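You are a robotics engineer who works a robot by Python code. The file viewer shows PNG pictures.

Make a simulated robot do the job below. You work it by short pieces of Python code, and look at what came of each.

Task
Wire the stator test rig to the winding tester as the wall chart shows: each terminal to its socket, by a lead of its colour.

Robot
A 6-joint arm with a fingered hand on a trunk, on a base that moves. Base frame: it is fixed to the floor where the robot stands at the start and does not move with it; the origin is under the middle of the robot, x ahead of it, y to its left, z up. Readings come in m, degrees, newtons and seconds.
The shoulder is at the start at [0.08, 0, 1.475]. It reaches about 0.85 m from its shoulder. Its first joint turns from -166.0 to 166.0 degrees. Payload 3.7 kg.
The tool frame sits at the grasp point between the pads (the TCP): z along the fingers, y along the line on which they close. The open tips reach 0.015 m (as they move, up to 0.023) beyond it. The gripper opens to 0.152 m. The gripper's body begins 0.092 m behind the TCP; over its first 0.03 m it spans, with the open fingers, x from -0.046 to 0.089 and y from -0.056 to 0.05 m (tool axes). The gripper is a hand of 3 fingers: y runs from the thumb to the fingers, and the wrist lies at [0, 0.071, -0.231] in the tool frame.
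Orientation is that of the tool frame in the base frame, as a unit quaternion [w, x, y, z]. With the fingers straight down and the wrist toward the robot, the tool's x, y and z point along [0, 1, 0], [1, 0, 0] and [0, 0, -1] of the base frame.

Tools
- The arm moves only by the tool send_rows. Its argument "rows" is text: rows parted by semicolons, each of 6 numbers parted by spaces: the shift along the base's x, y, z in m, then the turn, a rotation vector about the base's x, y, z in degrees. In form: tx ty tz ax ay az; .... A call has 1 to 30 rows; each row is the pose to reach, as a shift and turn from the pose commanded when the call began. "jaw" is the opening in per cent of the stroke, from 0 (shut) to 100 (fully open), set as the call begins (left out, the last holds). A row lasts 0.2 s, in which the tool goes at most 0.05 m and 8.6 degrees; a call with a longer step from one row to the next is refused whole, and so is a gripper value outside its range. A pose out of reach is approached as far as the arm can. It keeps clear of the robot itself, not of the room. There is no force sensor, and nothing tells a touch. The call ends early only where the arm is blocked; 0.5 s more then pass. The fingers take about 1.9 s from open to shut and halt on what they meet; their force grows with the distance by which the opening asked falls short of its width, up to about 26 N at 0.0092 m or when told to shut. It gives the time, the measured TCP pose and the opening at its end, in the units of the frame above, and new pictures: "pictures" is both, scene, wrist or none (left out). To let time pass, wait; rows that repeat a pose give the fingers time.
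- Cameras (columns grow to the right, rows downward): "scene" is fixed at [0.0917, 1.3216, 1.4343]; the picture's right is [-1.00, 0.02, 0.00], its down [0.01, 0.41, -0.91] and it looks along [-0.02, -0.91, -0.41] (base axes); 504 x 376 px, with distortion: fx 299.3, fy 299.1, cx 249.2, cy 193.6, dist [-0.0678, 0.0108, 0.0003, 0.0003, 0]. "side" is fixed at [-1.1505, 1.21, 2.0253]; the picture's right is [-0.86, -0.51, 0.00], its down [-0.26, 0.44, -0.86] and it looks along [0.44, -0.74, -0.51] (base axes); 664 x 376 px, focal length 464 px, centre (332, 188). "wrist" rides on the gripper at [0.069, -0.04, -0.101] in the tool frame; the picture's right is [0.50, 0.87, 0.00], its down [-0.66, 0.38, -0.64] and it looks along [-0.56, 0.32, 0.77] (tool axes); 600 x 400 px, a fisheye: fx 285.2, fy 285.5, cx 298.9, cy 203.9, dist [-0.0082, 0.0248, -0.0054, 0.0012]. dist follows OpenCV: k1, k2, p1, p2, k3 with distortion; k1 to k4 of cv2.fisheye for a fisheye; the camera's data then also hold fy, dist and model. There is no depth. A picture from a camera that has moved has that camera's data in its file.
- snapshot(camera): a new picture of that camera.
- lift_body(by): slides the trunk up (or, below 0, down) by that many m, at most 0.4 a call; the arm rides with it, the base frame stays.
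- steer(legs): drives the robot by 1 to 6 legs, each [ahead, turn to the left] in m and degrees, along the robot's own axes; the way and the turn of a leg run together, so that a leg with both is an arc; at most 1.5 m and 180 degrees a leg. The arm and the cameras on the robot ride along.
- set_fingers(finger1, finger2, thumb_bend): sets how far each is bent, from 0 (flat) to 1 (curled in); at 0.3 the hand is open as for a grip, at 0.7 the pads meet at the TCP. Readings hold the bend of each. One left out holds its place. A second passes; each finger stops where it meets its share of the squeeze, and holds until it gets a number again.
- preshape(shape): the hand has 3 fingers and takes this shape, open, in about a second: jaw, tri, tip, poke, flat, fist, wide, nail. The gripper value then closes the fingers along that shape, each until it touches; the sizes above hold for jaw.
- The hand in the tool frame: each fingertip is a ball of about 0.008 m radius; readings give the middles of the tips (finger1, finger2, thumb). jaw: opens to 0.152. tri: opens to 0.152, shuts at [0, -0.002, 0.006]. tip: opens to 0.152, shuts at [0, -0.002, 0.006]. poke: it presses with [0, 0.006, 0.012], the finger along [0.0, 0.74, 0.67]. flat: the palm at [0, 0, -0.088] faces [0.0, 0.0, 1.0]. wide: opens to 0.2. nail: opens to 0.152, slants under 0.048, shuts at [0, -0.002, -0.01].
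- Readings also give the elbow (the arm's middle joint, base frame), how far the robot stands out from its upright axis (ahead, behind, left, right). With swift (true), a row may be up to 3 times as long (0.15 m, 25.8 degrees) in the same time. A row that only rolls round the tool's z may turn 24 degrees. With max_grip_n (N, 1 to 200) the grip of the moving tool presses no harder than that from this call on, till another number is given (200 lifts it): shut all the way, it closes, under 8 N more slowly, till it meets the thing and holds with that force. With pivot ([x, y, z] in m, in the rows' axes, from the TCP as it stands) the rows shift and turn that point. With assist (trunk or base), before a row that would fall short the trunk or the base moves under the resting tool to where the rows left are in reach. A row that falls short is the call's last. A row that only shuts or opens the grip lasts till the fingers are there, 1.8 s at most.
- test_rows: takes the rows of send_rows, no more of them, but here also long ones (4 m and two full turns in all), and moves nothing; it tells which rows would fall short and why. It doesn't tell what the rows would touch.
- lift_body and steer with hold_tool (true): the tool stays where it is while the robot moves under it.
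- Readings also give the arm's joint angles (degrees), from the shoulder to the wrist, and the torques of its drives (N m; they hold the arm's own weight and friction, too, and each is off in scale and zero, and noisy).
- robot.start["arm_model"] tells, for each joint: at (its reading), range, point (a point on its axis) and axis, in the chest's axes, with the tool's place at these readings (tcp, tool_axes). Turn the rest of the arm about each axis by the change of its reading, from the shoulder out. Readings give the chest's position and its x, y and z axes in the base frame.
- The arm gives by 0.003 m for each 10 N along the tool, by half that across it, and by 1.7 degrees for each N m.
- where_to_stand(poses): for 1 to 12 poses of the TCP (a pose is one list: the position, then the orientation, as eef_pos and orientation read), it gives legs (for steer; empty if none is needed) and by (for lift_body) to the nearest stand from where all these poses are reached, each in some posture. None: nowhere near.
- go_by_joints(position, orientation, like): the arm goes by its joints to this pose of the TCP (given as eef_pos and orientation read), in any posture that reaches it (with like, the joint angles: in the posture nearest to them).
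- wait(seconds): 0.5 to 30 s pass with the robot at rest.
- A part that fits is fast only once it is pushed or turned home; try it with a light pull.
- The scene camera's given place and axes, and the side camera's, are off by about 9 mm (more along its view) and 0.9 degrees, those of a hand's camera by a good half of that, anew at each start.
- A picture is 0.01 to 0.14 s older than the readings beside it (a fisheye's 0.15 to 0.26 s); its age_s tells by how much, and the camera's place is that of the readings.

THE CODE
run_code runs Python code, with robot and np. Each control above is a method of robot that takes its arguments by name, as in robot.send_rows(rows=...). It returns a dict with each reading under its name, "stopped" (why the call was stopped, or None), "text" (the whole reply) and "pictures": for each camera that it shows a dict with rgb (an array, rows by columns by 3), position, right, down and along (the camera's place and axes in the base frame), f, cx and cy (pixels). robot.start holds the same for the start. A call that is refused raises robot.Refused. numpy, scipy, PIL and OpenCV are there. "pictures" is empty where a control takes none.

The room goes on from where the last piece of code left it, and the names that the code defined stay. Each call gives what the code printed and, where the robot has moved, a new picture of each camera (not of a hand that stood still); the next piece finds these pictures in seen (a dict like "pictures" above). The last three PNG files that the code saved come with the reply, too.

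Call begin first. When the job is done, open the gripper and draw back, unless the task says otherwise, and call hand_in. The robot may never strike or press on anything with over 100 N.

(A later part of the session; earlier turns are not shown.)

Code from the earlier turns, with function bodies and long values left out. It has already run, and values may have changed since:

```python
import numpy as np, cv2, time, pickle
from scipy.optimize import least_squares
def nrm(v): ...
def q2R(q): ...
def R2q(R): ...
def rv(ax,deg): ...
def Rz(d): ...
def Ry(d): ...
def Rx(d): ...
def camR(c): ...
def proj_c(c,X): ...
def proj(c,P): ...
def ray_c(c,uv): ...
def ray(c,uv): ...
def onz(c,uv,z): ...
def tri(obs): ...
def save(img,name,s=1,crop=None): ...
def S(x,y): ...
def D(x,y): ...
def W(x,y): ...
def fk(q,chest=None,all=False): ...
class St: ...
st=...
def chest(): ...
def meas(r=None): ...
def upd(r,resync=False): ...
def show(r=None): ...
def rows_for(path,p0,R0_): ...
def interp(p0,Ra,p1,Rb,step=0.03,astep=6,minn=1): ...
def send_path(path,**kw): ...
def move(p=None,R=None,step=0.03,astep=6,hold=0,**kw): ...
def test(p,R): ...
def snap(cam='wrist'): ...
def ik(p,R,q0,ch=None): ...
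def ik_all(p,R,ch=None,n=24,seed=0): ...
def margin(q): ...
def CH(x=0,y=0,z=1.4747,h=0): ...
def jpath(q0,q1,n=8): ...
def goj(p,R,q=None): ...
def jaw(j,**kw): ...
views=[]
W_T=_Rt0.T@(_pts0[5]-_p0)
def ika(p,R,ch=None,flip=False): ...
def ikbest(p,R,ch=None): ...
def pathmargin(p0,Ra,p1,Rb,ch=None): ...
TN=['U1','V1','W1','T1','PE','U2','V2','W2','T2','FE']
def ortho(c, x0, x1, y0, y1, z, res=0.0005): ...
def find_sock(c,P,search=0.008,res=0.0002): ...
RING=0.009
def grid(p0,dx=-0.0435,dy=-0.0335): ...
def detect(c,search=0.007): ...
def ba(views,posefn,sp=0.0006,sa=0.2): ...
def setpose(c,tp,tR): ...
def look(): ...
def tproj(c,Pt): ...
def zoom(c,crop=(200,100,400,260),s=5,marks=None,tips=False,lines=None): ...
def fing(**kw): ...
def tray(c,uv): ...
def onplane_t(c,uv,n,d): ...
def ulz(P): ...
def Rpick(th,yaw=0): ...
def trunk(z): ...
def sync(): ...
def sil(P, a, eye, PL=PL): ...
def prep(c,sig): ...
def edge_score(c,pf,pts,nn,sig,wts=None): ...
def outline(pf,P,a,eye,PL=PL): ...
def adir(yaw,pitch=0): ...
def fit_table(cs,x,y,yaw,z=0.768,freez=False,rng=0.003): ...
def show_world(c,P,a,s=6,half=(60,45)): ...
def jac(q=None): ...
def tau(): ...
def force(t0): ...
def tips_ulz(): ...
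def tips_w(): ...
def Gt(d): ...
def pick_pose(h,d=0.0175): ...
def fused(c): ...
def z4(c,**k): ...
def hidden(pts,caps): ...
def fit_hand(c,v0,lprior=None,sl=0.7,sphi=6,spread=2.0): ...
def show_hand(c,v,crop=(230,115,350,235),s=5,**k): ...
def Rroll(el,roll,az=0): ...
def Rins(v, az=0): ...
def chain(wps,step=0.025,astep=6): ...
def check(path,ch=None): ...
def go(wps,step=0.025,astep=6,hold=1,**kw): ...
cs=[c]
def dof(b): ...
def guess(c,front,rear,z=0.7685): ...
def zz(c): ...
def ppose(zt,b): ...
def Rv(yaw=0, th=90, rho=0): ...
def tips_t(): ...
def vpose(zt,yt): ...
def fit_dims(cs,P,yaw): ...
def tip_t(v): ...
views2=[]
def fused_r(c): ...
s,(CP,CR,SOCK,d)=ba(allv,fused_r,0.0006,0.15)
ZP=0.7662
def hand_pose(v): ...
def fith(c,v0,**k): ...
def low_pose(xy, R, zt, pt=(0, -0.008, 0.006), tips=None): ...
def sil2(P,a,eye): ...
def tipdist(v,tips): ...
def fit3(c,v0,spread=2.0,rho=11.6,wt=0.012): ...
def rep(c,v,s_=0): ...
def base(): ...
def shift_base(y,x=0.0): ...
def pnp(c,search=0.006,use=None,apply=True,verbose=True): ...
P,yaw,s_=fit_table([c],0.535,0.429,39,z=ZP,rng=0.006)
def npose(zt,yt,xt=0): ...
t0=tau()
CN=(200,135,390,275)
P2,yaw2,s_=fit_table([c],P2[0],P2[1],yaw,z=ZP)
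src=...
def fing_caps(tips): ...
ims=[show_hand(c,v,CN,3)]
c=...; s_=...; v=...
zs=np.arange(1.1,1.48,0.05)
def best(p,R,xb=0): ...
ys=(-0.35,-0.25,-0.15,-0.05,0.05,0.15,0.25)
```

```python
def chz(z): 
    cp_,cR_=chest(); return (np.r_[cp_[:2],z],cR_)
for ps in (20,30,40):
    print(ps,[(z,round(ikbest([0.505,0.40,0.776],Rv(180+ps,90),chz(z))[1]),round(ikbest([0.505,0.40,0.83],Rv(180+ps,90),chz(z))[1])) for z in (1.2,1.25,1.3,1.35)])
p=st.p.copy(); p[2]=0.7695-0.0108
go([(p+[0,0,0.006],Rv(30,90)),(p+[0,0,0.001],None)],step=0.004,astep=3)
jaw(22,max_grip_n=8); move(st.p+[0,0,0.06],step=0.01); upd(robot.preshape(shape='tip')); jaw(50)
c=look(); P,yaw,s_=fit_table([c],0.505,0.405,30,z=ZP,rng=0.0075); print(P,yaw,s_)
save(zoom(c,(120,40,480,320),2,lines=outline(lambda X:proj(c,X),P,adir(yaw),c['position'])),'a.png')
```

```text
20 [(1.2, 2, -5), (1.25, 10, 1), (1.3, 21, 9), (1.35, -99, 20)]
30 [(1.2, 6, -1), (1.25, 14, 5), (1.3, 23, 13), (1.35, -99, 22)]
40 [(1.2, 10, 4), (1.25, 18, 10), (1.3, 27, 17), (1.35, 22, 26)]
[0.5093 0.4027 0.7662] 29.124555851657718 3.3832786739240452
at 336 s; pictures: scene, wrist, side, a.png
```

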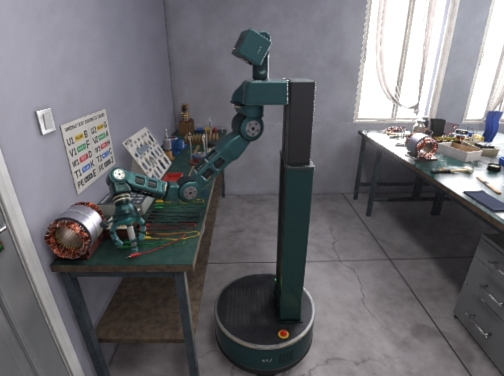

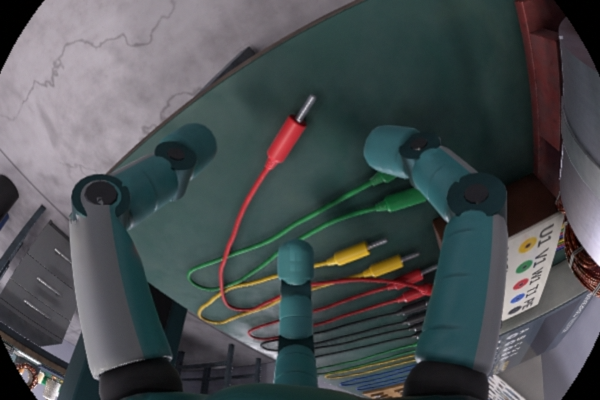

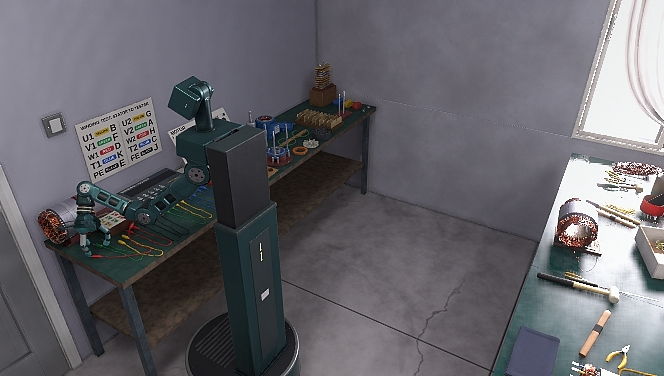

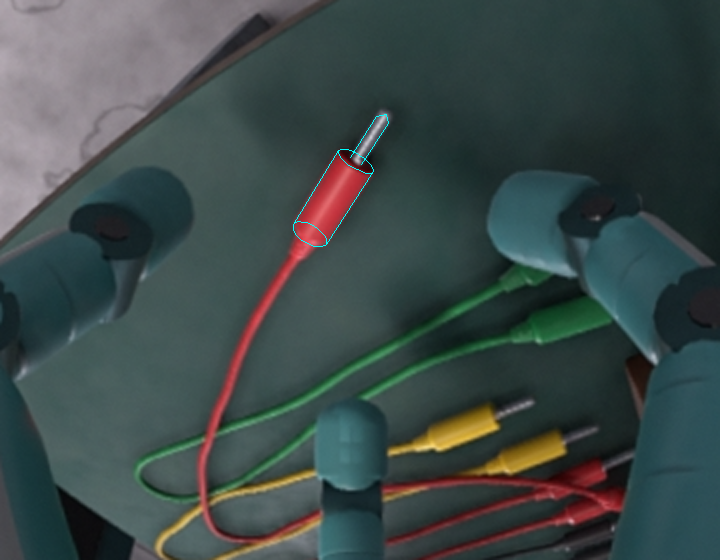

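```python
src=r'''
STAT=dict(x=0.712,z=0.862,r=0.088,y0=0.285,y1=0.445)
BOXES=[((0.573,0.101,0.76),(0.680,0.279,0.810)),((0.573,-0.243,0.76),(0.785,0.070,0.820)),((0.279,-1.5,0.70),(0.82,0.452,0.76)),((0.815,-2,0),(1.0,2,2.5)),((0.615,0.135,0.76),(0.80,0.44,0.772)),((0.58,-0.60,0.76),(0.80,-0.265,0.80)),((0.68,-0.60,0.76),(0.80,-0.265,1.0))]
def sdf(X):
    X=np.atleast_2d(X); D=[]
    for lo,hi in BOXES:
        q=np.maximum(np.array(lo)-X,X-np.array(hi)); D.append(np.linalg.norm(np.maximum(q,0),axis=1)+np.minimum(q.max(1),0))
    q=np.c_[np.hypot(X[:,0]-STAT['x'],X[:,2]-STAT['z'])-STAT['r'],np.maximum(STAT['y0']-X[:,1],X[:,1]-STAT['y1'])]
    D.append(np.linalg.norm(np.maximum(q,0),axis=1)+np.minimum(q.max(1),0))
    return np.array(D).T
def hand_pts(tips=None):
    tips=np.array(st.r['fingertips']) if tips is None else tips
    P=[];r=[];nm=[]
    for k,t in enumerate(tips):
        rad=np.array([[.866,.5,0],[-.866,.5,0],[0,-1,0]][k]); d=t@rad
        j=t+rad*(0.011-0.08*(d-0.012))+[0,0,-0.022]; kn=rad*(0.0454+0.45*(d-0.012))+[0,0,-0.0425]; b=rad*0.04+[0,0,-0.095]
        for X,rr,n in ((j,0.009,'dj'),((2*j+kn)/3,0.0095,'mid'),((j+2*kn)/3,0.01,'mid'),(kn,0.011,'kn'),((kn+b)/2,0.012,'prox')): P.append(X); r.append(rr); nm.append(n+str(k))
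    for X,rr,n in (([0,0,-0.125],0.05,'palm'),(CP,0.02,'cam'),([0,0.026,-0.177],0.048,'flange'),(W_T,0.052,'wrist')): P.append(X); r.append(rr); nm.append(n)
    return np.array(P,float),np.array(r),nm
def clearance(p,R,q=None,ch=None,tips=None):
    P,r,nm=hand_pts(tips); X=p+P@R.T
    if q is not None:
        _,_,pts=fk(q,ch or chest(),True)
        X=np.vstack([X,pts[3],pts[4],(pts[4]+pts[5])/2]); r=np.r_[r,0.06,0.05,0.045]; nm=nm+['elbow','fore','fore']
    D=sdf(X)-r[:,None]; i,j=np.unravel_index(np.argmin(D),D.shape)
    return round(float(D[i,j])*1000,1),nm[i],['box','tester','table','wall','plate','stand','poster','stator'][j]
def go(wps,step=0.025,astep=6,hold=1,minc=3,**kw):
    path=chain(wps,step,astep); m,j=check(path)
    if m<3 or j>25: raise RuntimeError('path margin %s jump %s'%(m,j))
    cl=min(clearance(p,R,ikbest(p,R)[0]) for p,R in path)
    if cl[0]<minc: raise RuntimeError('clearance %s'%(cl,))
    return send_path(path+[path[-1]]*hold,**kw)
def ring(y,r=None):
    e=np.linspace(0,2*np.pi,40); r=r or STAT['r']; return np.c_[STAT['x']+r*np.cos(e),np.full(40,y),STAT['z']+r*np.sin(e)]
'''
open('h22.py','w').write(src); exec(src)
def boxl(lo,hi): return np.array([[lo[0],lo[1],hi[2]],[hi[0],lo[1],hi[2]],[hi[0],hi[1],hi[2]],[lo[0],hi[1],hi[2]],[lo[0],lo[1],hi[2]]])
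def dense(L): return np.vstack([np.linspace(a,b,10) for a,b in zip(L[:-1],L[1:])])
ims=[]
for c_ in (views[0],cs[2],views[9],views2[14]):
    ims.append(zoom(c_,(0,0,600,400),1,lines=[proj(c_,ring(STAT['y0'])),proj(c_,ring(STAT['y1']))]+[proj(c_,dense(boxl(*BOXES[i]))) for i in (0,1)]))
save(np.vstack([np.hstack(ims[:2]),np.hstack(ims[2:])]),'a.png')
```

```text
at 336 s; pictures: a.png
```

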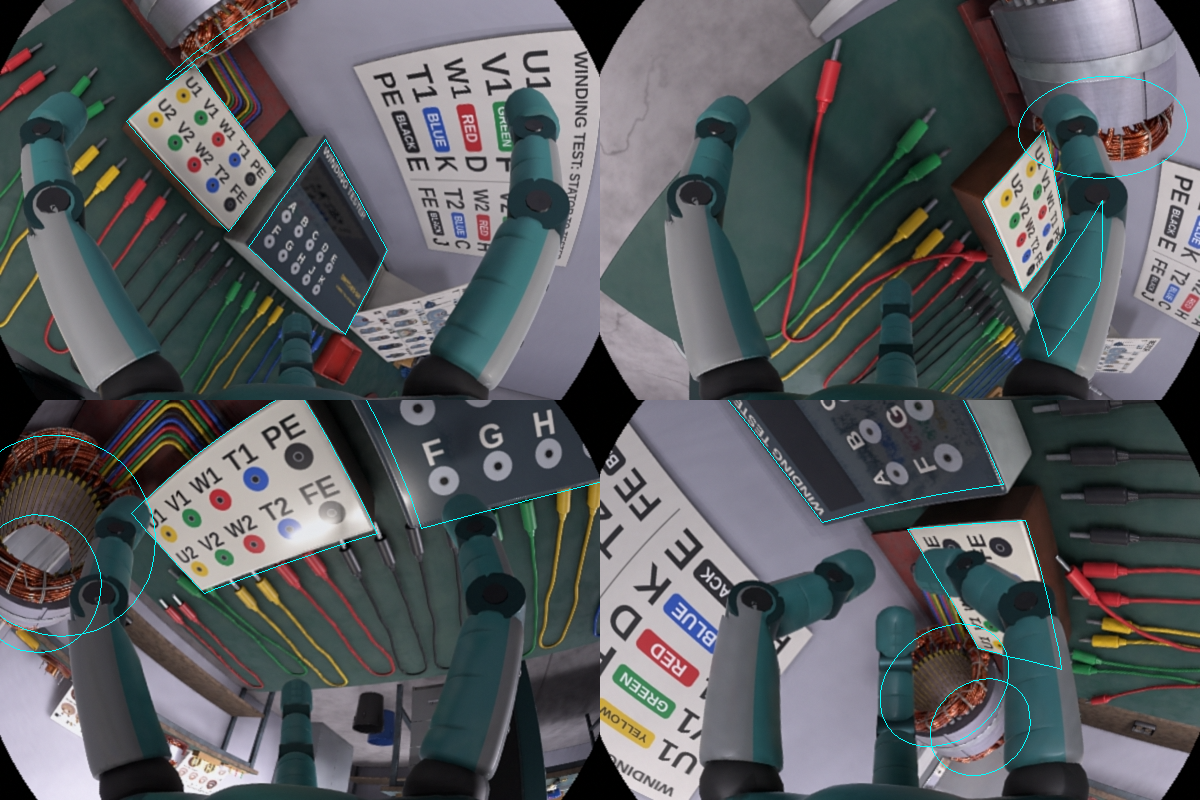

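```python
def f(x):
    out=[]
    e=np.linspace(0,2*np.pi,200); C=np.c_[x[0]+x[3]*np.cos(e),np.full(200,x[1]),x[2]+x[3]*np.sin(e)]
    for c_,pts in ((views[9],[(60,28),(100,55),(112,90),(97,170),(30,205)]),(views2[14],[(350,225),(398,268),(375,308),(345,318)]),(cs[2],[(545,161),(572,130),(510,156)]),(views[0],[(190,66),(240,42),(297,2)])):
        uv=proj(c_,C); out+=[np.linalg.norm(uv-np.array(q),axis=1).min() for q in pts]
    return out
s=least_squares(f,[0.725,0.29,0.86,0.07],x_scale=0.01,diff_step=1e-2); print(s.x,np.round(s.fun,1))
STAT.update(x=0.725,z=0.858,r=0.088,y0=0.285,y1=0.455)
trunk(1.32)
yawP=29.1; Rp=Rv(180+yawP,90); P=np.array([0.5093,0.4027,ZP])
wps=[([0.51,0.36,0.88],Rv(0,60)),([0.52,0.30,0.90],Rv(0,25)),(None,Rv(0,25)@Rz(-60)),(None,Rv(0,25)@Rz(-120)),(None,Rv(0,25)@Rz(-180)),([0.51,0.36,0.86],Rv(0,55)@Rz(-190)),([0.505,0.40,0.81],Rp)]
path=chain(wps); print([round(ikbest(p,R)[1]) for p,R in path]); print(min(clearance(p,R,ikbest(p,R)[0]) for p,R in path))
```

```text
[0.7318 0.2806 0.8662 0.0762] [ 3.2  2.3 12.4 12.5  1.2  3.4 16.5  9.2  3.5  8.1  4.9  1.9  2.   8.3  4.2]
[20, 22, 24, 27, 31, 35, 39, 38, 36, 35, 34, 35, 36, 36, 35, 34, 33, 33, 33, 32, 32, 32, 33, 31, 28, 25, 23, 21, 19, 18, 16, 16, 15, 15, 15, 15, 15, 16, 17, 18, 20, 21, 23, 21, 19, 17, 16, 14, 12, 12, 13, 13, 14, 15, 16, 19]
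(56.8, 'dj0', 'table')
at 338 s; pictures: scene, wrist, side
```

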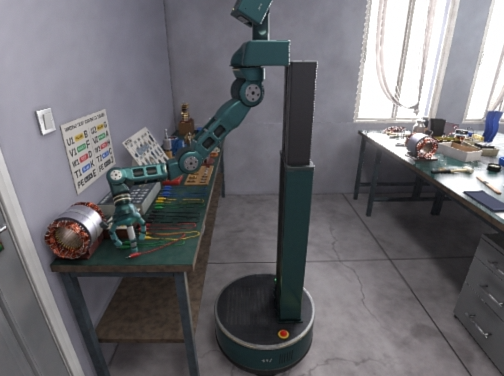

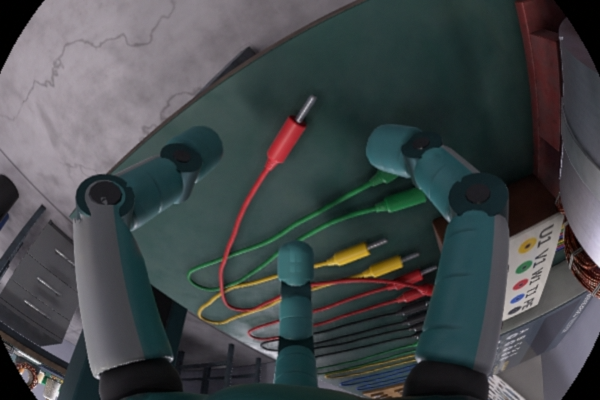

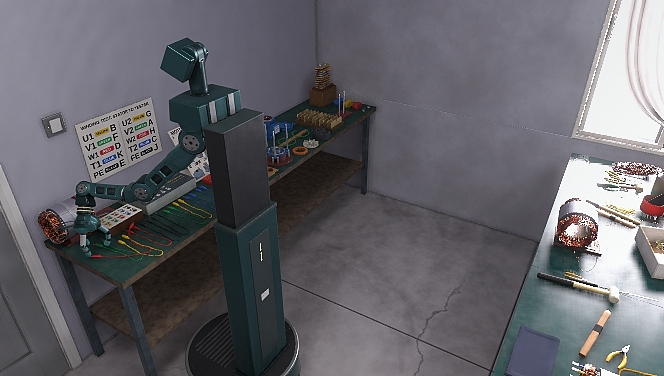

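```python
src=r'''
def straddle(P,yaw,flip=180,xt=0.0,yt=-0.011,zt=0.778,th=90):
    R=Rz(yaw)@Ry(-(90-th))@Rv(flip,90)
    return np.array([P[0],P[1],zt])-R@np.array([xt,yt,0.006]),R
def refit(P,yaw,rng=0.003,z=None):
    c=look(); P2,yaw2,s_=fit_table([c],P[0],P[1],yaw,z=z or ZP,rng=rng)
    pt=c['fR'].T@(P2-c['fp']); print('plug',P2,'yaw %.1f score %.2f'%(yaw2,s_),'tool',(pt*1000).round(1))
    return c,P2,yaw2
CF=(215,125,365,265)
def ovw(c,P,yaw,crop=CF,s=3): return zoom(c,crop,s,lines=outline(lambda X:proj(c,X),P,adir(yaw),c['position']))
'''
open('h23.py','w').write(src); exec(src)
go(wps,jaw=30)
fing(finger1=0.70,finger2=0.70,thumb_bend=0.605); print(tips_t())
p,R=straddle(P,yawP,zt=0.782); go([(p+[0,0,0.01],R),(p,R)],step=0.01)
c,P,yawP=refit(P,yawP); save(np.hstack([ovw(c,P,yawP),zoom(c,CF,3)]),'a.png')
```

```text
[[19.9, 12.1, 8.8], [-20.0, 12.0, 9.3], [-0.1, -27.4, 4.6]]
plug [0.5101 0.4041 0.7662] yaw 29.2 score 3.58 tool [-1.6 -9.1 22.3]
at 353 s; pictures: scene, wrist, side, a.png
```

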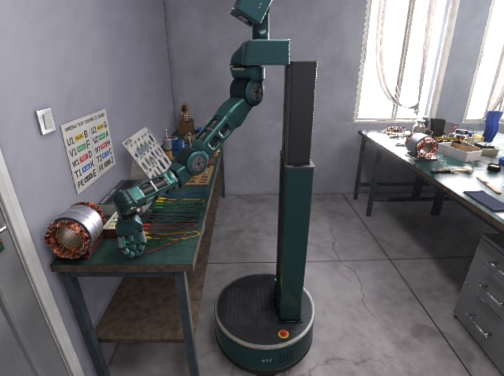

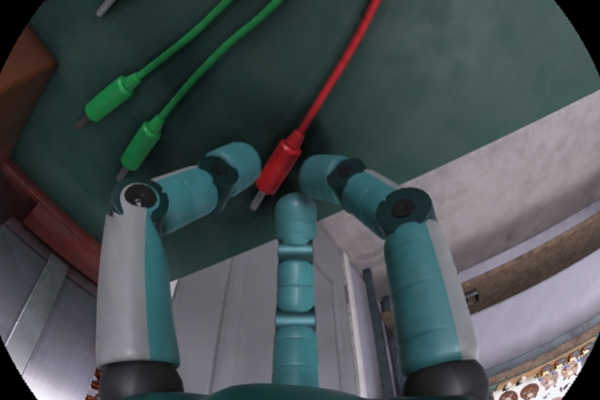

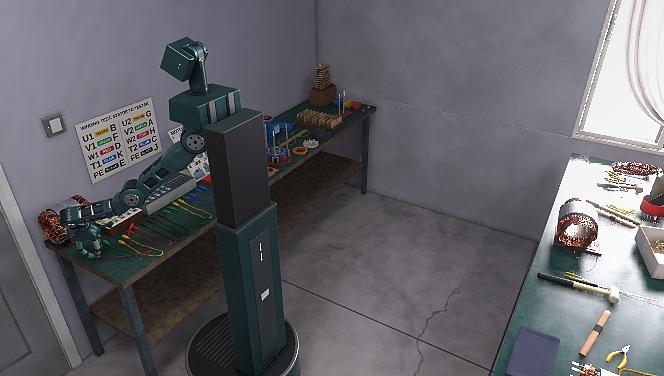

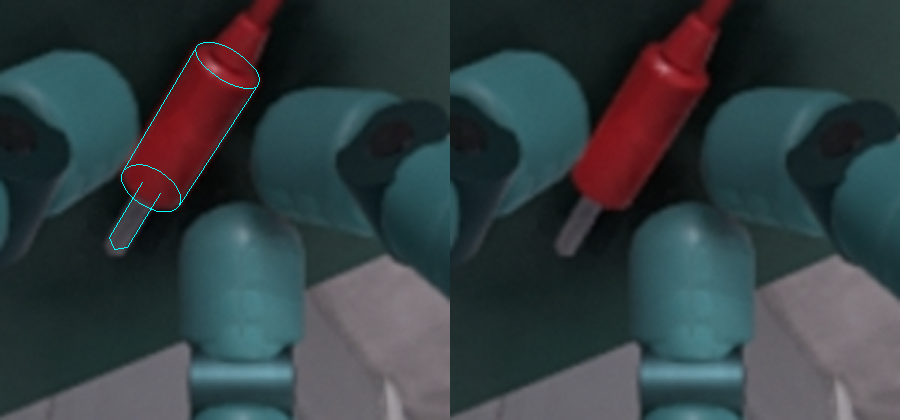

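```python
fing(finger1=0.70,finger2=0.70); print(tips_t())
p,R=straddle(P,yawP,xt=-0.001,yt=-0.010,zt=0.774); move(p,R,step=0.004,hold=1); t0=tau()
for zt in (0.7705,0.769):
    move(straddle(P,yawP,xt=-0.001,yt=-0.010,zt=zt)[0],hold=1); print(zt,tips_t(),tips_w()[:,2],force(t0).round(1))
c,P,yawP=refit(P,yawP); ims=[ovw(c,P,yawP)]
jaw(0,max_grip_n=6); upd(robot.wait(seconds=1)); print(tips_t(),tips_w()[:,2],force(t0).round(1))
move(st.p+[0,0,0.006],step=0.002); move(st.p+[0,0,0.012],step=0.004,hold=1); c=look(); print(tips_t())
v,s_=fit3(c,[-1,-8,9.5,-90,0],wt=0.004); rep(c,v,s_); ims.append(show_hand(c,v,CF,3)); ims.append(zoom(c,CF,3))
save(np.hstack(ims),'a.png')
```

```text
[[8.2, 3.8, 7.2], [-7.7, 5.8, 5.3], [-0.1, -27.4, 4.6]]
0.7705 [[8.2, 3.8, 7.2], [-7.7, 5.8, 5.3], [-0.1, -27.4, 4.6]] [0.7683 0.7702 0.7709] [-0.2 -0.4 -0.9]
0.769 [[7.5, 3.7, 6.2], [-7.7, 5.8, 5.3], [-0.1, -27.4, 4.6]] [0.7689 0.7698 0.7705] [ 0.2 -0.6  0.3]
plug [0.5106 0.4035 0.7662] yaw 29.6 score 3.51 tool [-1.3 -9.7  9.4]
[[5.9, 4.3, 7.3], [-6.6, 3.0, 6.9], [-0.2, -20.3, 6.0]] [0.7696 0.77   0.7709] [0.5 0.3 2.3]
[[5.9, 4.3, 7.3], [-5.9, 3.2, 7.7], [-0.2, -18.6, 6.5]]
v [ -2.2  -7.6  13.3 -94.9  -1.4] score 2.96 dist [13.5 12.1 13. ] s [-7.9  3.9 -1.2] tip [-33.6  -8.4  10.6]
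at 360 s; pictures: scene, wrist, side, a.png
```

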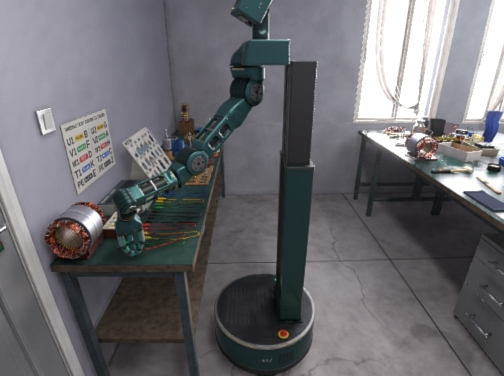

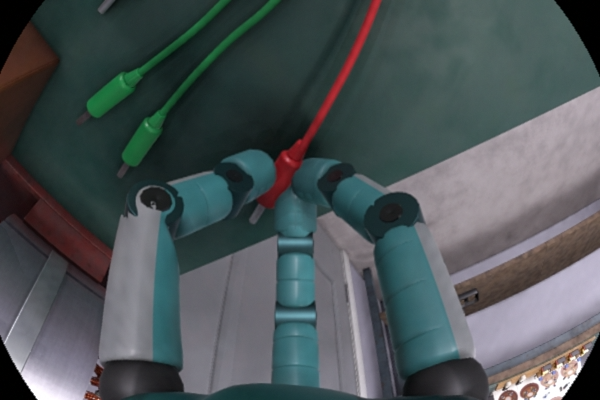

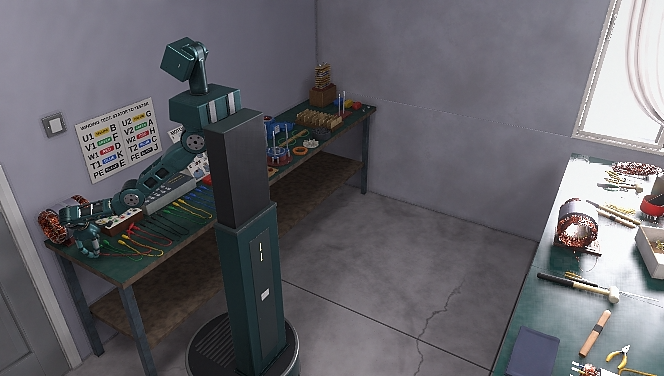

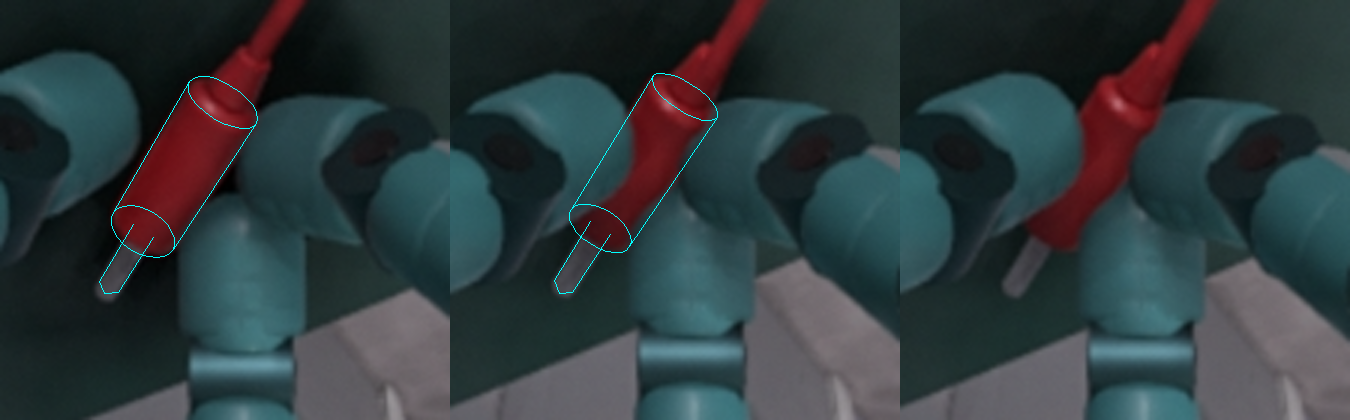

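```python
jaw(0,max_grip_n=9); c0=look(); print(tips_t()); ims=[zoom(c0,CF,3)]
go([([0.50,0.35,0.81],Rv(200,80)),([0.50,0.30,0.84],Rv(0,50)@Rz(-185))],step=0.015,astep=5); c=look(); print(tips_t()); ims.append(zoom(c,CF,3))
go([([0.51,0.26,0.85],Rv(0,22)@Rz(-170)),(None,Rv(0,20)@Rz(-110))],step=0.015,astep=5); c=look(); print(tips_t()); ims.append(zoom(c,CF,3))
save(np.hstack(ims),'a.png')
```

```text
[[5.9, 4.3, 7.3], [-5.9, 3.2, 7.7], [-0.2, -18.6, 6.5]]
[[5.9, 4.3, 7.3], [-5.9, 3.2, 7.7], [-0.2, -18.6, 6.5]]
[[5.9, 4.3, 7.3], [-5.9, 3.2, 7.7], [-0.2, -18.6, 6.5]]
at 368 s; pictures: scene, wrist, side, a.png
```

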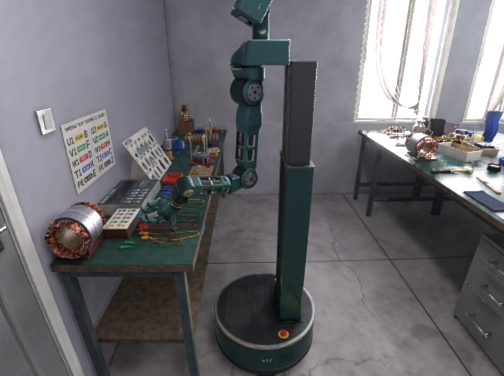

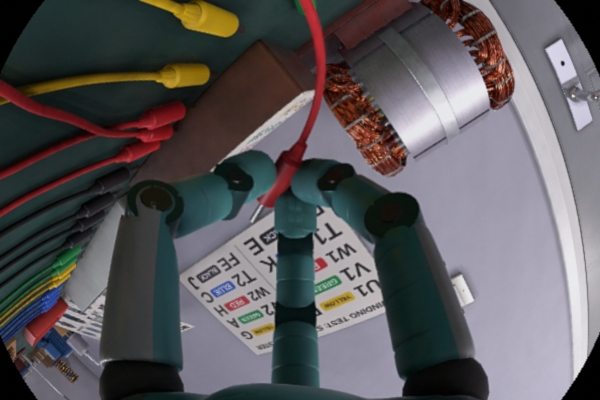

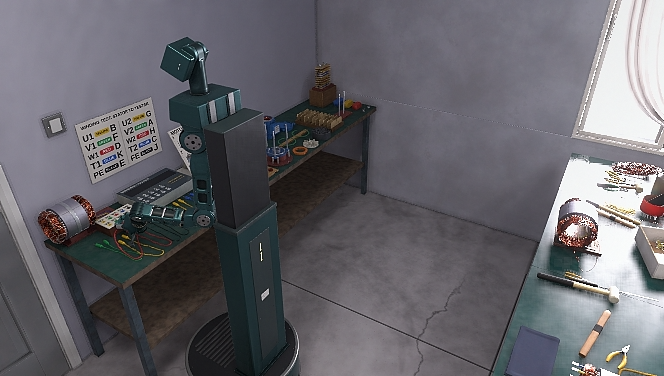

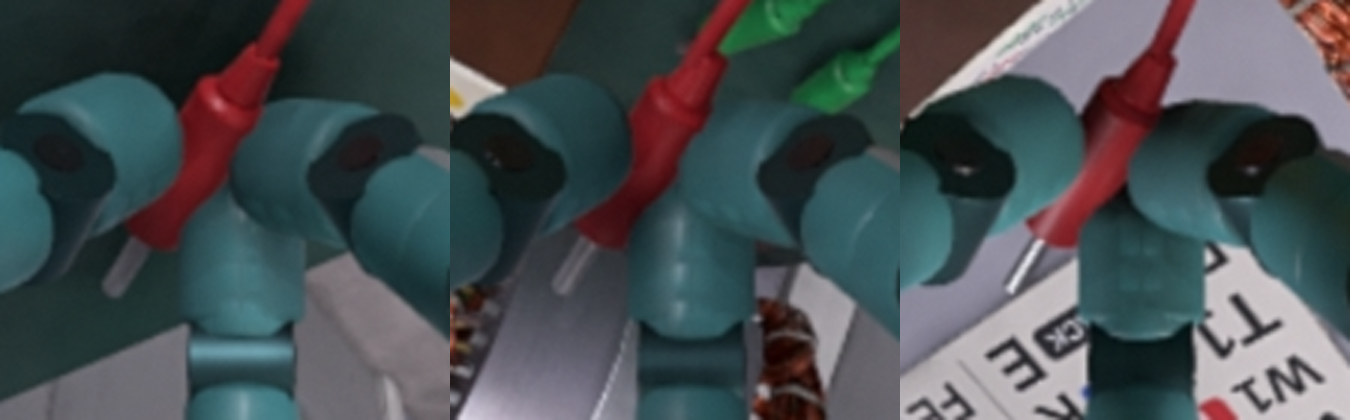

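```python
TIP=np.array([-0.033,-0.008,0.010])
Rh=Rv(0,0)
def tip_pose(X,R,tip=None): return np.array(X)-R@(TIP if tip is None else tip)
go([([0.53,0.22,0.865],Rv(0,15)@Rz(-50)),([0.55,0.19,0.87],Rv(0,8)),(tip_pose(SOCK['W2']+[-0.012,0,0.014],Rh),Rh)],step=0.015,astep=5,hold=2)
c=look(); print(tips_t()); pnp(c); show()
print(clearance(tip_pose(SOCK['W2']+[0,0,-0.007],Rh),Rh,st.r['joint angles']))
v,s_=fit3(c,[-1.5,-8,10,-90,0],wt=0.004); rep(c,v,s_)
save(zoom(c,(180,110,400,300),5,marks=[tproj(c,TIP)[0]]+list(proj(c,[SOCK[n] for n in TN]))),'a.png')
```

```text
[[6.4, 3.1, 7.2], [-5.3, 2.6, 7.6], [0.2, -18.1, 5.3]]
pnp n=6 med 0.06 px max 0.1; true-cmd [ 0.5 -1.   0.4] [-0.42 -0.08 -0.19]
t 374.0 p [0.5775 0.1818 0.8568] z [ 1.    -0.003  0.   ] y [-0.003 -1.     0.006] w 0.0066 q [4.8, -0.2, 0.0, 70.6, 108.2, -48.3, -26.7] bend [0.7, 0.7, 0.64]
(-0.9, 'mid1', 'box')
v [ -0.9  -7.4  13.2 -97.1  -1.8] score 2.76 dist [12.4 11.4 13.3] s [-6.8  4.7  0.2] tip [-32.2  -8.4   9.3]
at 374 s; pictures: scene, wrist, side, a.png
```

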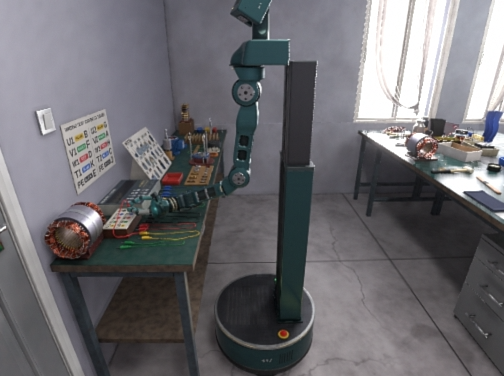

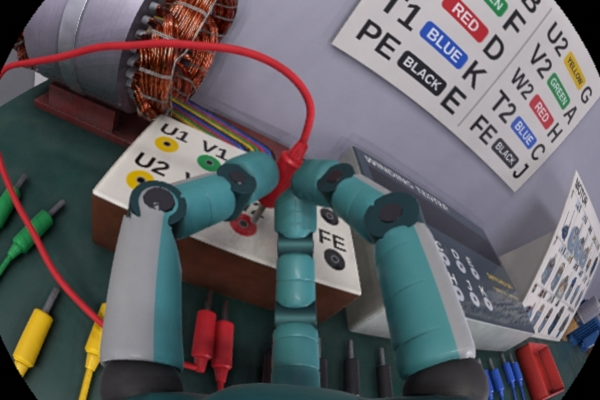

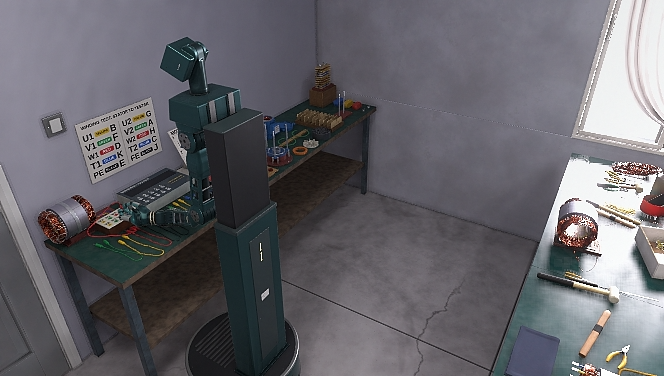

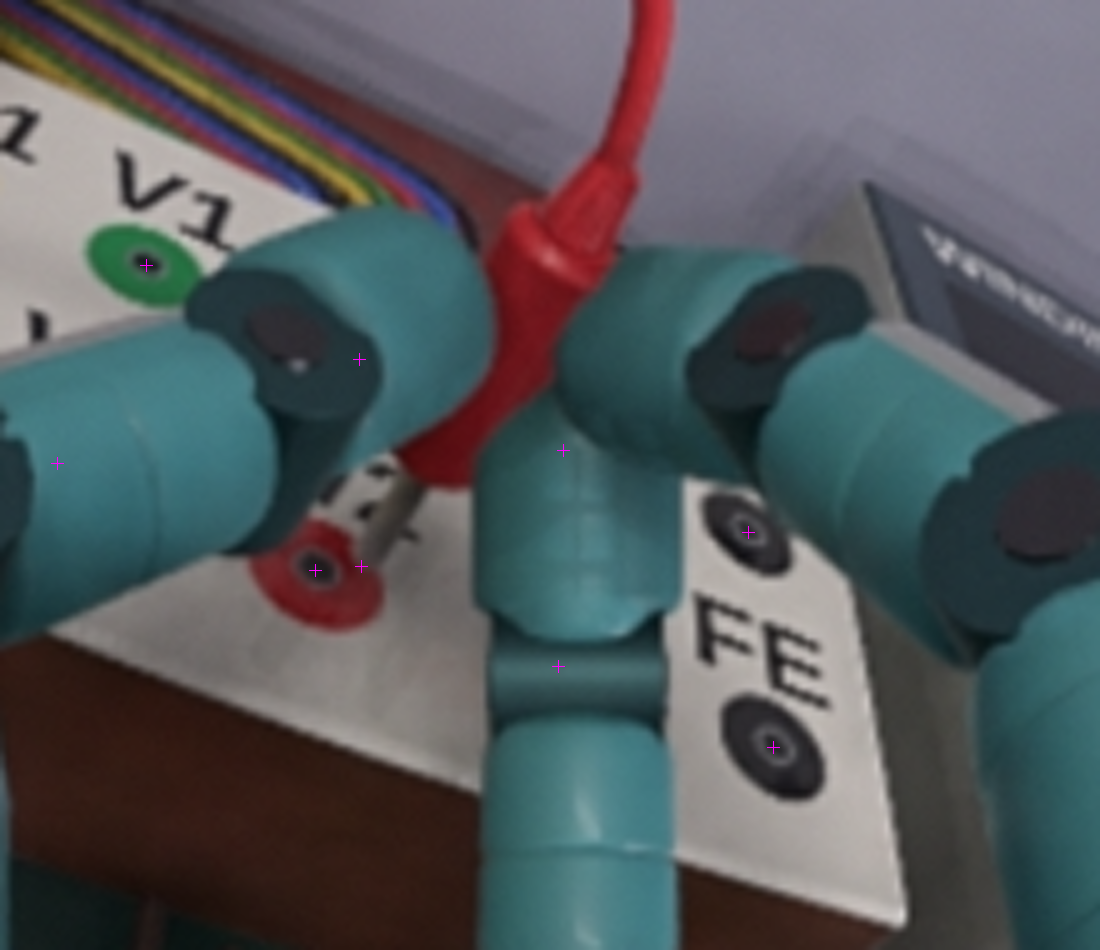

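```python
src=r'''
def find_sock(c,P,search=0.008,res=0.0002):
    h=search+0.012
    im=ortho(c,P[0]-h,P[0]+h,P[1]-h,P[1]+h,P[2],res).astype(np.float32)
    b=cv2.GaussianBlur(im,(0,0),2); gx=cv2.Sobel(b,cv2.CV_32F,1,0); gy=cv2.Sobel(b,cv2.CV_32F,0,1)
    n=int(0.0115/res); yy,xx=np.mgrid[-n:n+1,-n:n+1]; rr=np.hypot(xx,yy)+1e-6
    w=np.exp(-((rr*res-RING)/0.0005)**2); w/=w.sum()
    s=cv2.filter2D(gx,-1,(w*xx/rr).astype(np.float32))+cv2.filter2D(gy,-1,(w*yy/rr).astype(np.float32))
    s=np.linalg.norm(s,axis=2); m=int(0.012/res); ss=s[m:-m,m:-m]
    i,j=np.unravel_index(np.argmax(ss),ss.shape); i+=m; j+=m
    def sub(a,b,c_): 
        d=a-2*b+c_; return float(np.clip(0.5*(a-c_)/d,-.5,.5)) if d<0 else 0.
    di,dj=sub(s[i-1,j],s[i,j],s[i+1,j]),sub(s[i,j-1],s[i,j],s[i,j+1])
    X=np.array([P[0]+h-(i+di)*res,P[1]+h-(j+dj)*res,P[2]])
    a=np.linspace(0,2*np.pi,24,endpoint=False); ii=np.round(i+np.sin(a)*RING/res).astype(int); jj=np.round(j+np.cos(a)*RING/res).astype(int)
    g=gx[ii,jj]*np.cos(a)[:,None]+gy[ii,jj]*np.sin(a)[:,None]; gm=g.mean(0); k=g@gm/(gm@gm+1e-9)
    return X,float(ss.max()),float(k.min())
def tipw(c,tip=None): return c['fp']+c['fR']@(TIP if tip is None else tip)
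def rel(c,n,tip=None): return ((tipw(c,tip)-SOCK[n])*1000).round(1)
def zs(c,n,s=6,half=(32,32),tip=None):
    uv=tproj(c,TIP if tip is None else tip)[0]; x0,y0=int(uv[0]-half[0]),int(uv[1]-half[1]-5)
    im=zoom(c,(x0,y0,x0+2*half[0],y0+2*half[1]),s)
    for u,col in ((uv,(0,255,255)),(proj(c,SOCK[n])[0],(255,0,255))):
        cv2.circle(im,(int((u[0]-x0+.5)*s),int((u[1]-y0+.5)*s)),2,col,-1)
    return im
def grid_save(ims,name='a.png',nc=3):
    ims=list(ims)
    while len(ims)%nc and len(ims)>nc: ims.append(ims[0]*0)
    save(np.vstack([np.hstack(ims[i:i+nc]) for i in range(0,len(ims),nc)]),name)
'''
open('h24.py','w').write(src); exec(src)
TIP=onplane_t(c,[(252.5,221.3)],[1,0,0],-0.0333)[0]; print(TIP)
n='W2'; ims=[]
dray=Rh@nrm(TIP-CP); dray/=-dray[2]; print(dray)
def goto_rel(c,n,target,**k):
    move(st.p+(SOCK[n]+np.array(target)-tipw(c)),step=0.004,hold=2,**k)
for it in range(2):
    goto_rel(c,n,-dray*0.004); c=look(); pnp(c); print(rel(c,n)); ims.append(zs(c,n))
t0=tau()
for k in range(4):
    move(st.p+dray*0.0015,hold=2); c=look(); pnp(c,verbose=False); print(rel(c,n),force(t0).round(1),tips_t()); ims.append(zs(c,n))
grid_save(ims)
```

```text
[-0.0333 -0.0076  0.0116]
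[ 1.0631 -0.2984 -1.    ]
pnp n=8 med 0.05 px max 0.1; true-cmd [ 1.  -1.   0.9] [-0.39 -0.04 -0.18]
[-3.8  1.2  4.5]
pnp n=7 med 0.03 px max 0.1; true-cmd [ 0.4 -0.9  0.2] [-0.42  0.07 -0.16]
[-4.9  1.3  3.2]
[-3.1  0.4  1.8] [-2.2 -1.   0.8] [[6.4, 3.1, 7.2], [-5.3, 2.6, 7.6], [0.2, -18.1, 5.3]]
[-2.   0.2  0.9] [-1.8 -1.2  0.6] [[6.4, 3.1, 7.2], [-5.3, 2.6, 7.6], [0.2, -18.1, 5.3]]
[ 0.  -0.8 -1.2] [-0.6 -0.2  0.9] [[6.4, 3.1, 7.2], [-5.3, 2.6, 7.6], [0.2, -18.1, 5.3]]
[ 2.1 -0.8 -1.3] [-1.8 -0.6  2. ] [[6.4, 3.1, 7.2], [-5.3, 2.6, 7.6], [0.2, -18.1, 5.3]]
at 379 s; pictures: scene, wrist, side, a.png
```

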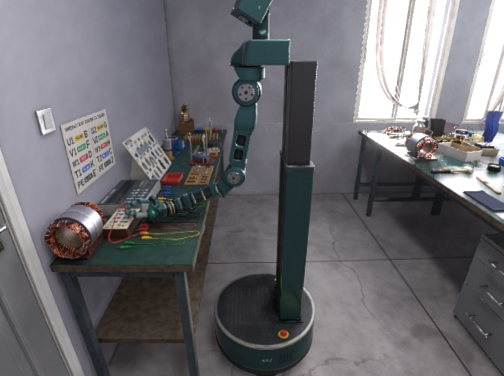

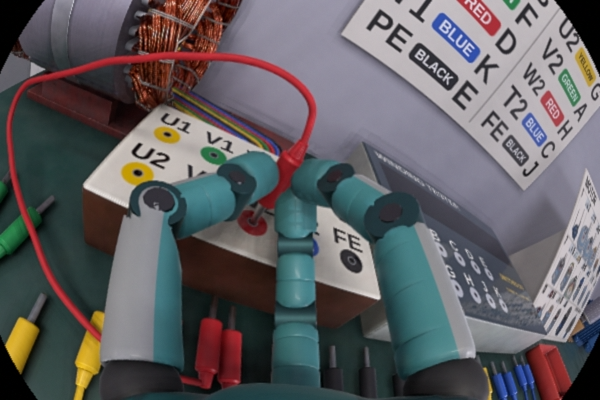

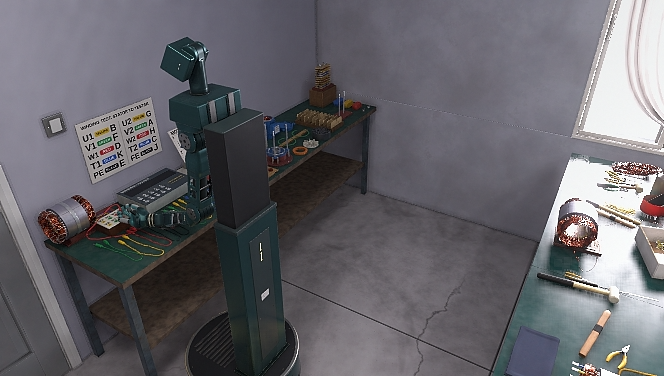

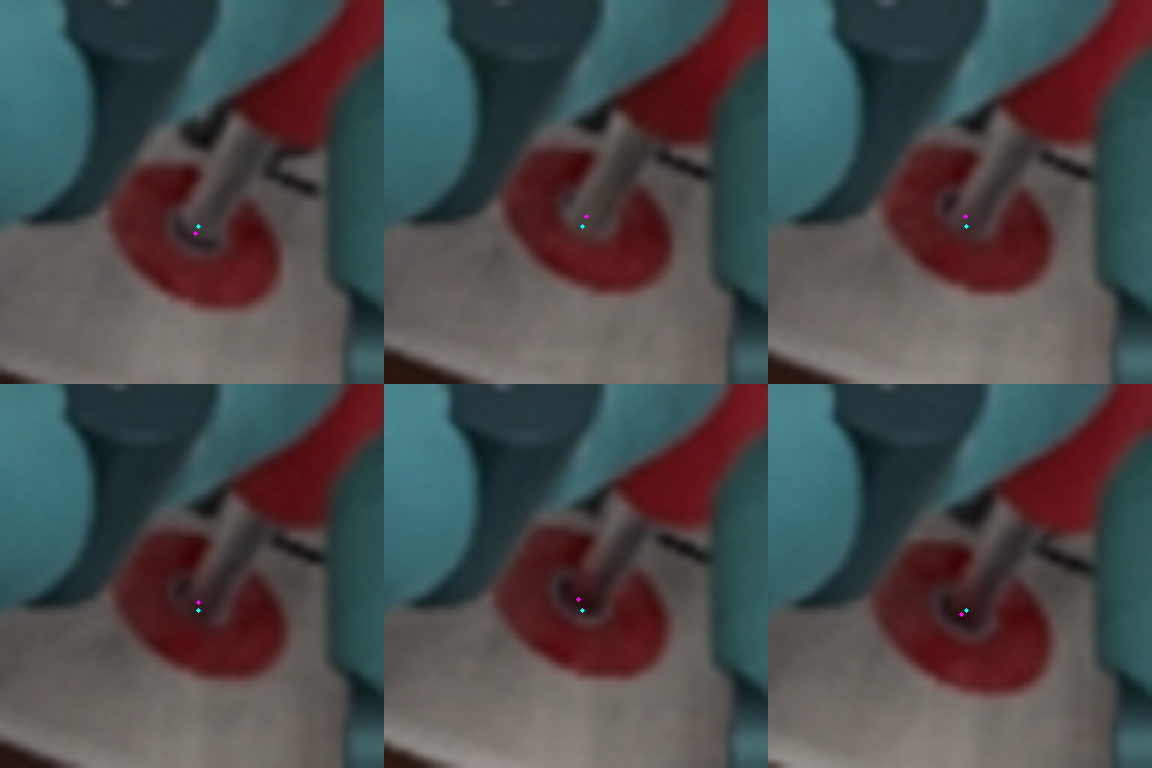

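```python
ims=[]
move(st.p+[-0.001,0.0005,-0.001],hold=2); c=look(); pnp(c,verbose=False); print(rel(c,n),force(t0).round(1),tips_t()); ims.append(zs(c,n))
for k in range(5):
    move(st.p+[0,0,-0.0013],hold=2); c=look(); pnp(c,verbose=False); F=force(t0); print(rel(c,n),((c['fp']-c['cp'])*1000).round(1),F.round(1),tips_t()); ims.append(zs(c,n))
    if F[2]>4.5: break
grid_save(ims)
```

```text
[ 0.6 -0.7 -2.5] [0.3 0.5 3.1] [[6.4, 3.1, 7.2], [-5.6, 2.7, 7.2], [0.2, -18.1, 5.3]]
[ 0.5 -0.8 -2.8] [ 0.4 -1.6  2.4] [-0.6 -0.3  5. ] [[6.4, 3.1, 7.2], [-5.6, 2.7, 7.2], [0.2, -18.1, 5.3]]
at 380 s; pictures: scene, wrist, side, a.png
```

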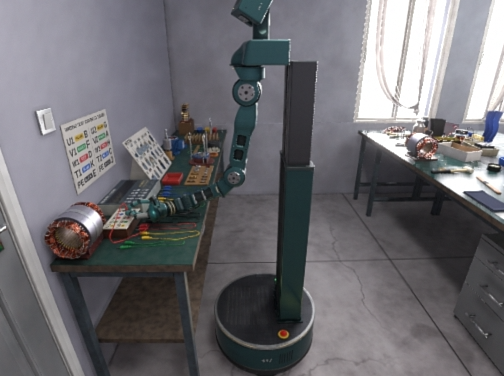

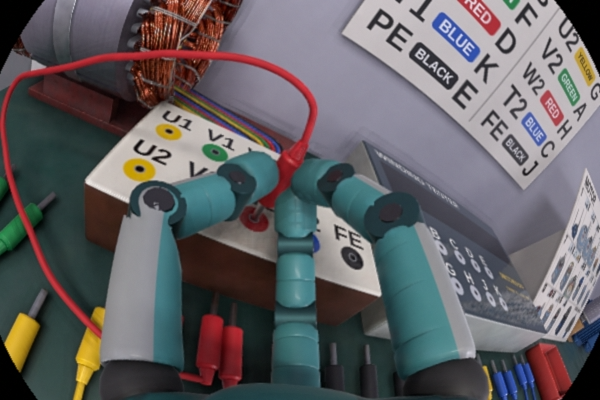

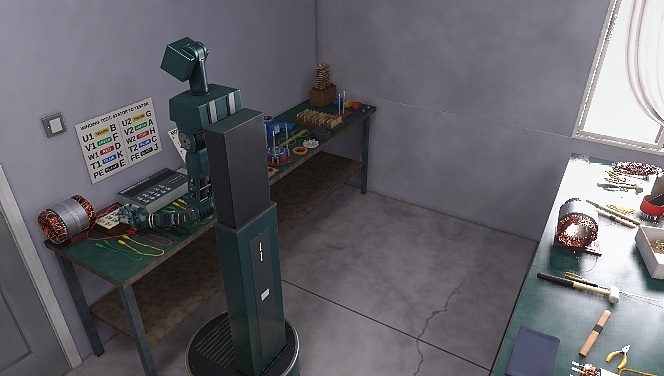

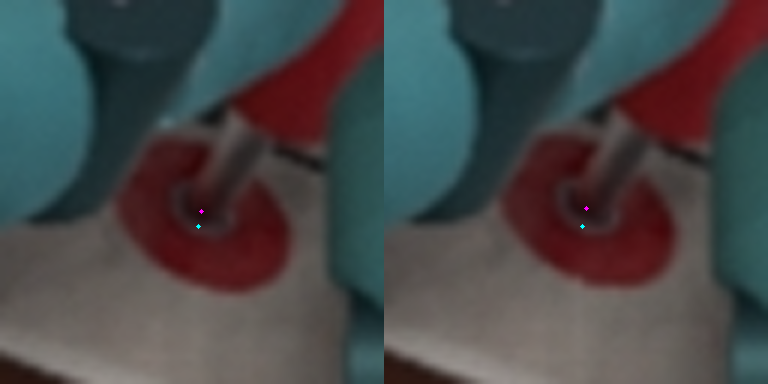

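```python
ims=[]
for d_ in ([0,0.001,0],[-0.001,0,0],[0,0,-0.001],[0,0,-0.001],[0,0,-0.001],[0,0,-0.001]):
    move(st.p+d_,hold=2); c=look(); pnp(c,verbose=False); F=force(t0); print(d_,rel(c,n),((c['fp']-c['cp'])*1000).round(1),F.round(1),tips_t()); ims.append(zs(c,n,s=4,half=(48,48)))
    if F[2]>9: break
grid_save(ims)
```

```text
[0, 0.001, 0] [ 0.4 -0.5 -2.9] [ 0.3 -2.4  2.4] [-2.6 -2.3  4.9] [[6.4, 3.1, 7.2], [-5.6, 2.7, 7.2], [0.2, -18.1, 5.3]]
[-0.001, 0, 0] [-0.5 -0.  -3.3] [ 0.4 -1.8  2. ] [-3.3 -2.3  5.1] [[6.4, 3.1, 7.2], [-5.6, 2.7, 7.2], [0.2, -18.1, 5.3]]
[0, 0, -0.001] [-0.6 -0.1 -3.4] [ 0.3 -1.9  2.9] [-0.8 -0.6  4.8] [[6.4, 3.1, 7.2], [-5.6, 2.7, 7.2], [0.2, -18.1, 5.3]]
[0, 0, -0.001] [-0.5 -0.2 -3.6] [ 0.3 -2.   3.7] [-3.2 -1.4  7.3] [[6.4, 3.1, 7.2], [-5.6, 2.7, 7.2], [0.2, -18.1, 5.3]]
[0, 0, -0.001] [-0.6 -0.3 -3.7] [ 0.2 -2.1  4.5] [-1.2 -0.4  8.3] [[6.4, 3.1, 7.2], [-5.6, 2.7, 7.2], [0.2, -18.1, 5.3]]
[0, 0, -0.001] [-0.6 -0.3 -3.9] [ 0.2 -2.1  5.3] [-1.9 -2.1 11.1] [[5.9, 4.3, 7.4], [-5.6, 2.7, 7.2], [0.2, -18.1, 5.3]]
at 385 s; pictures: scene, wrist, side, a.png
```

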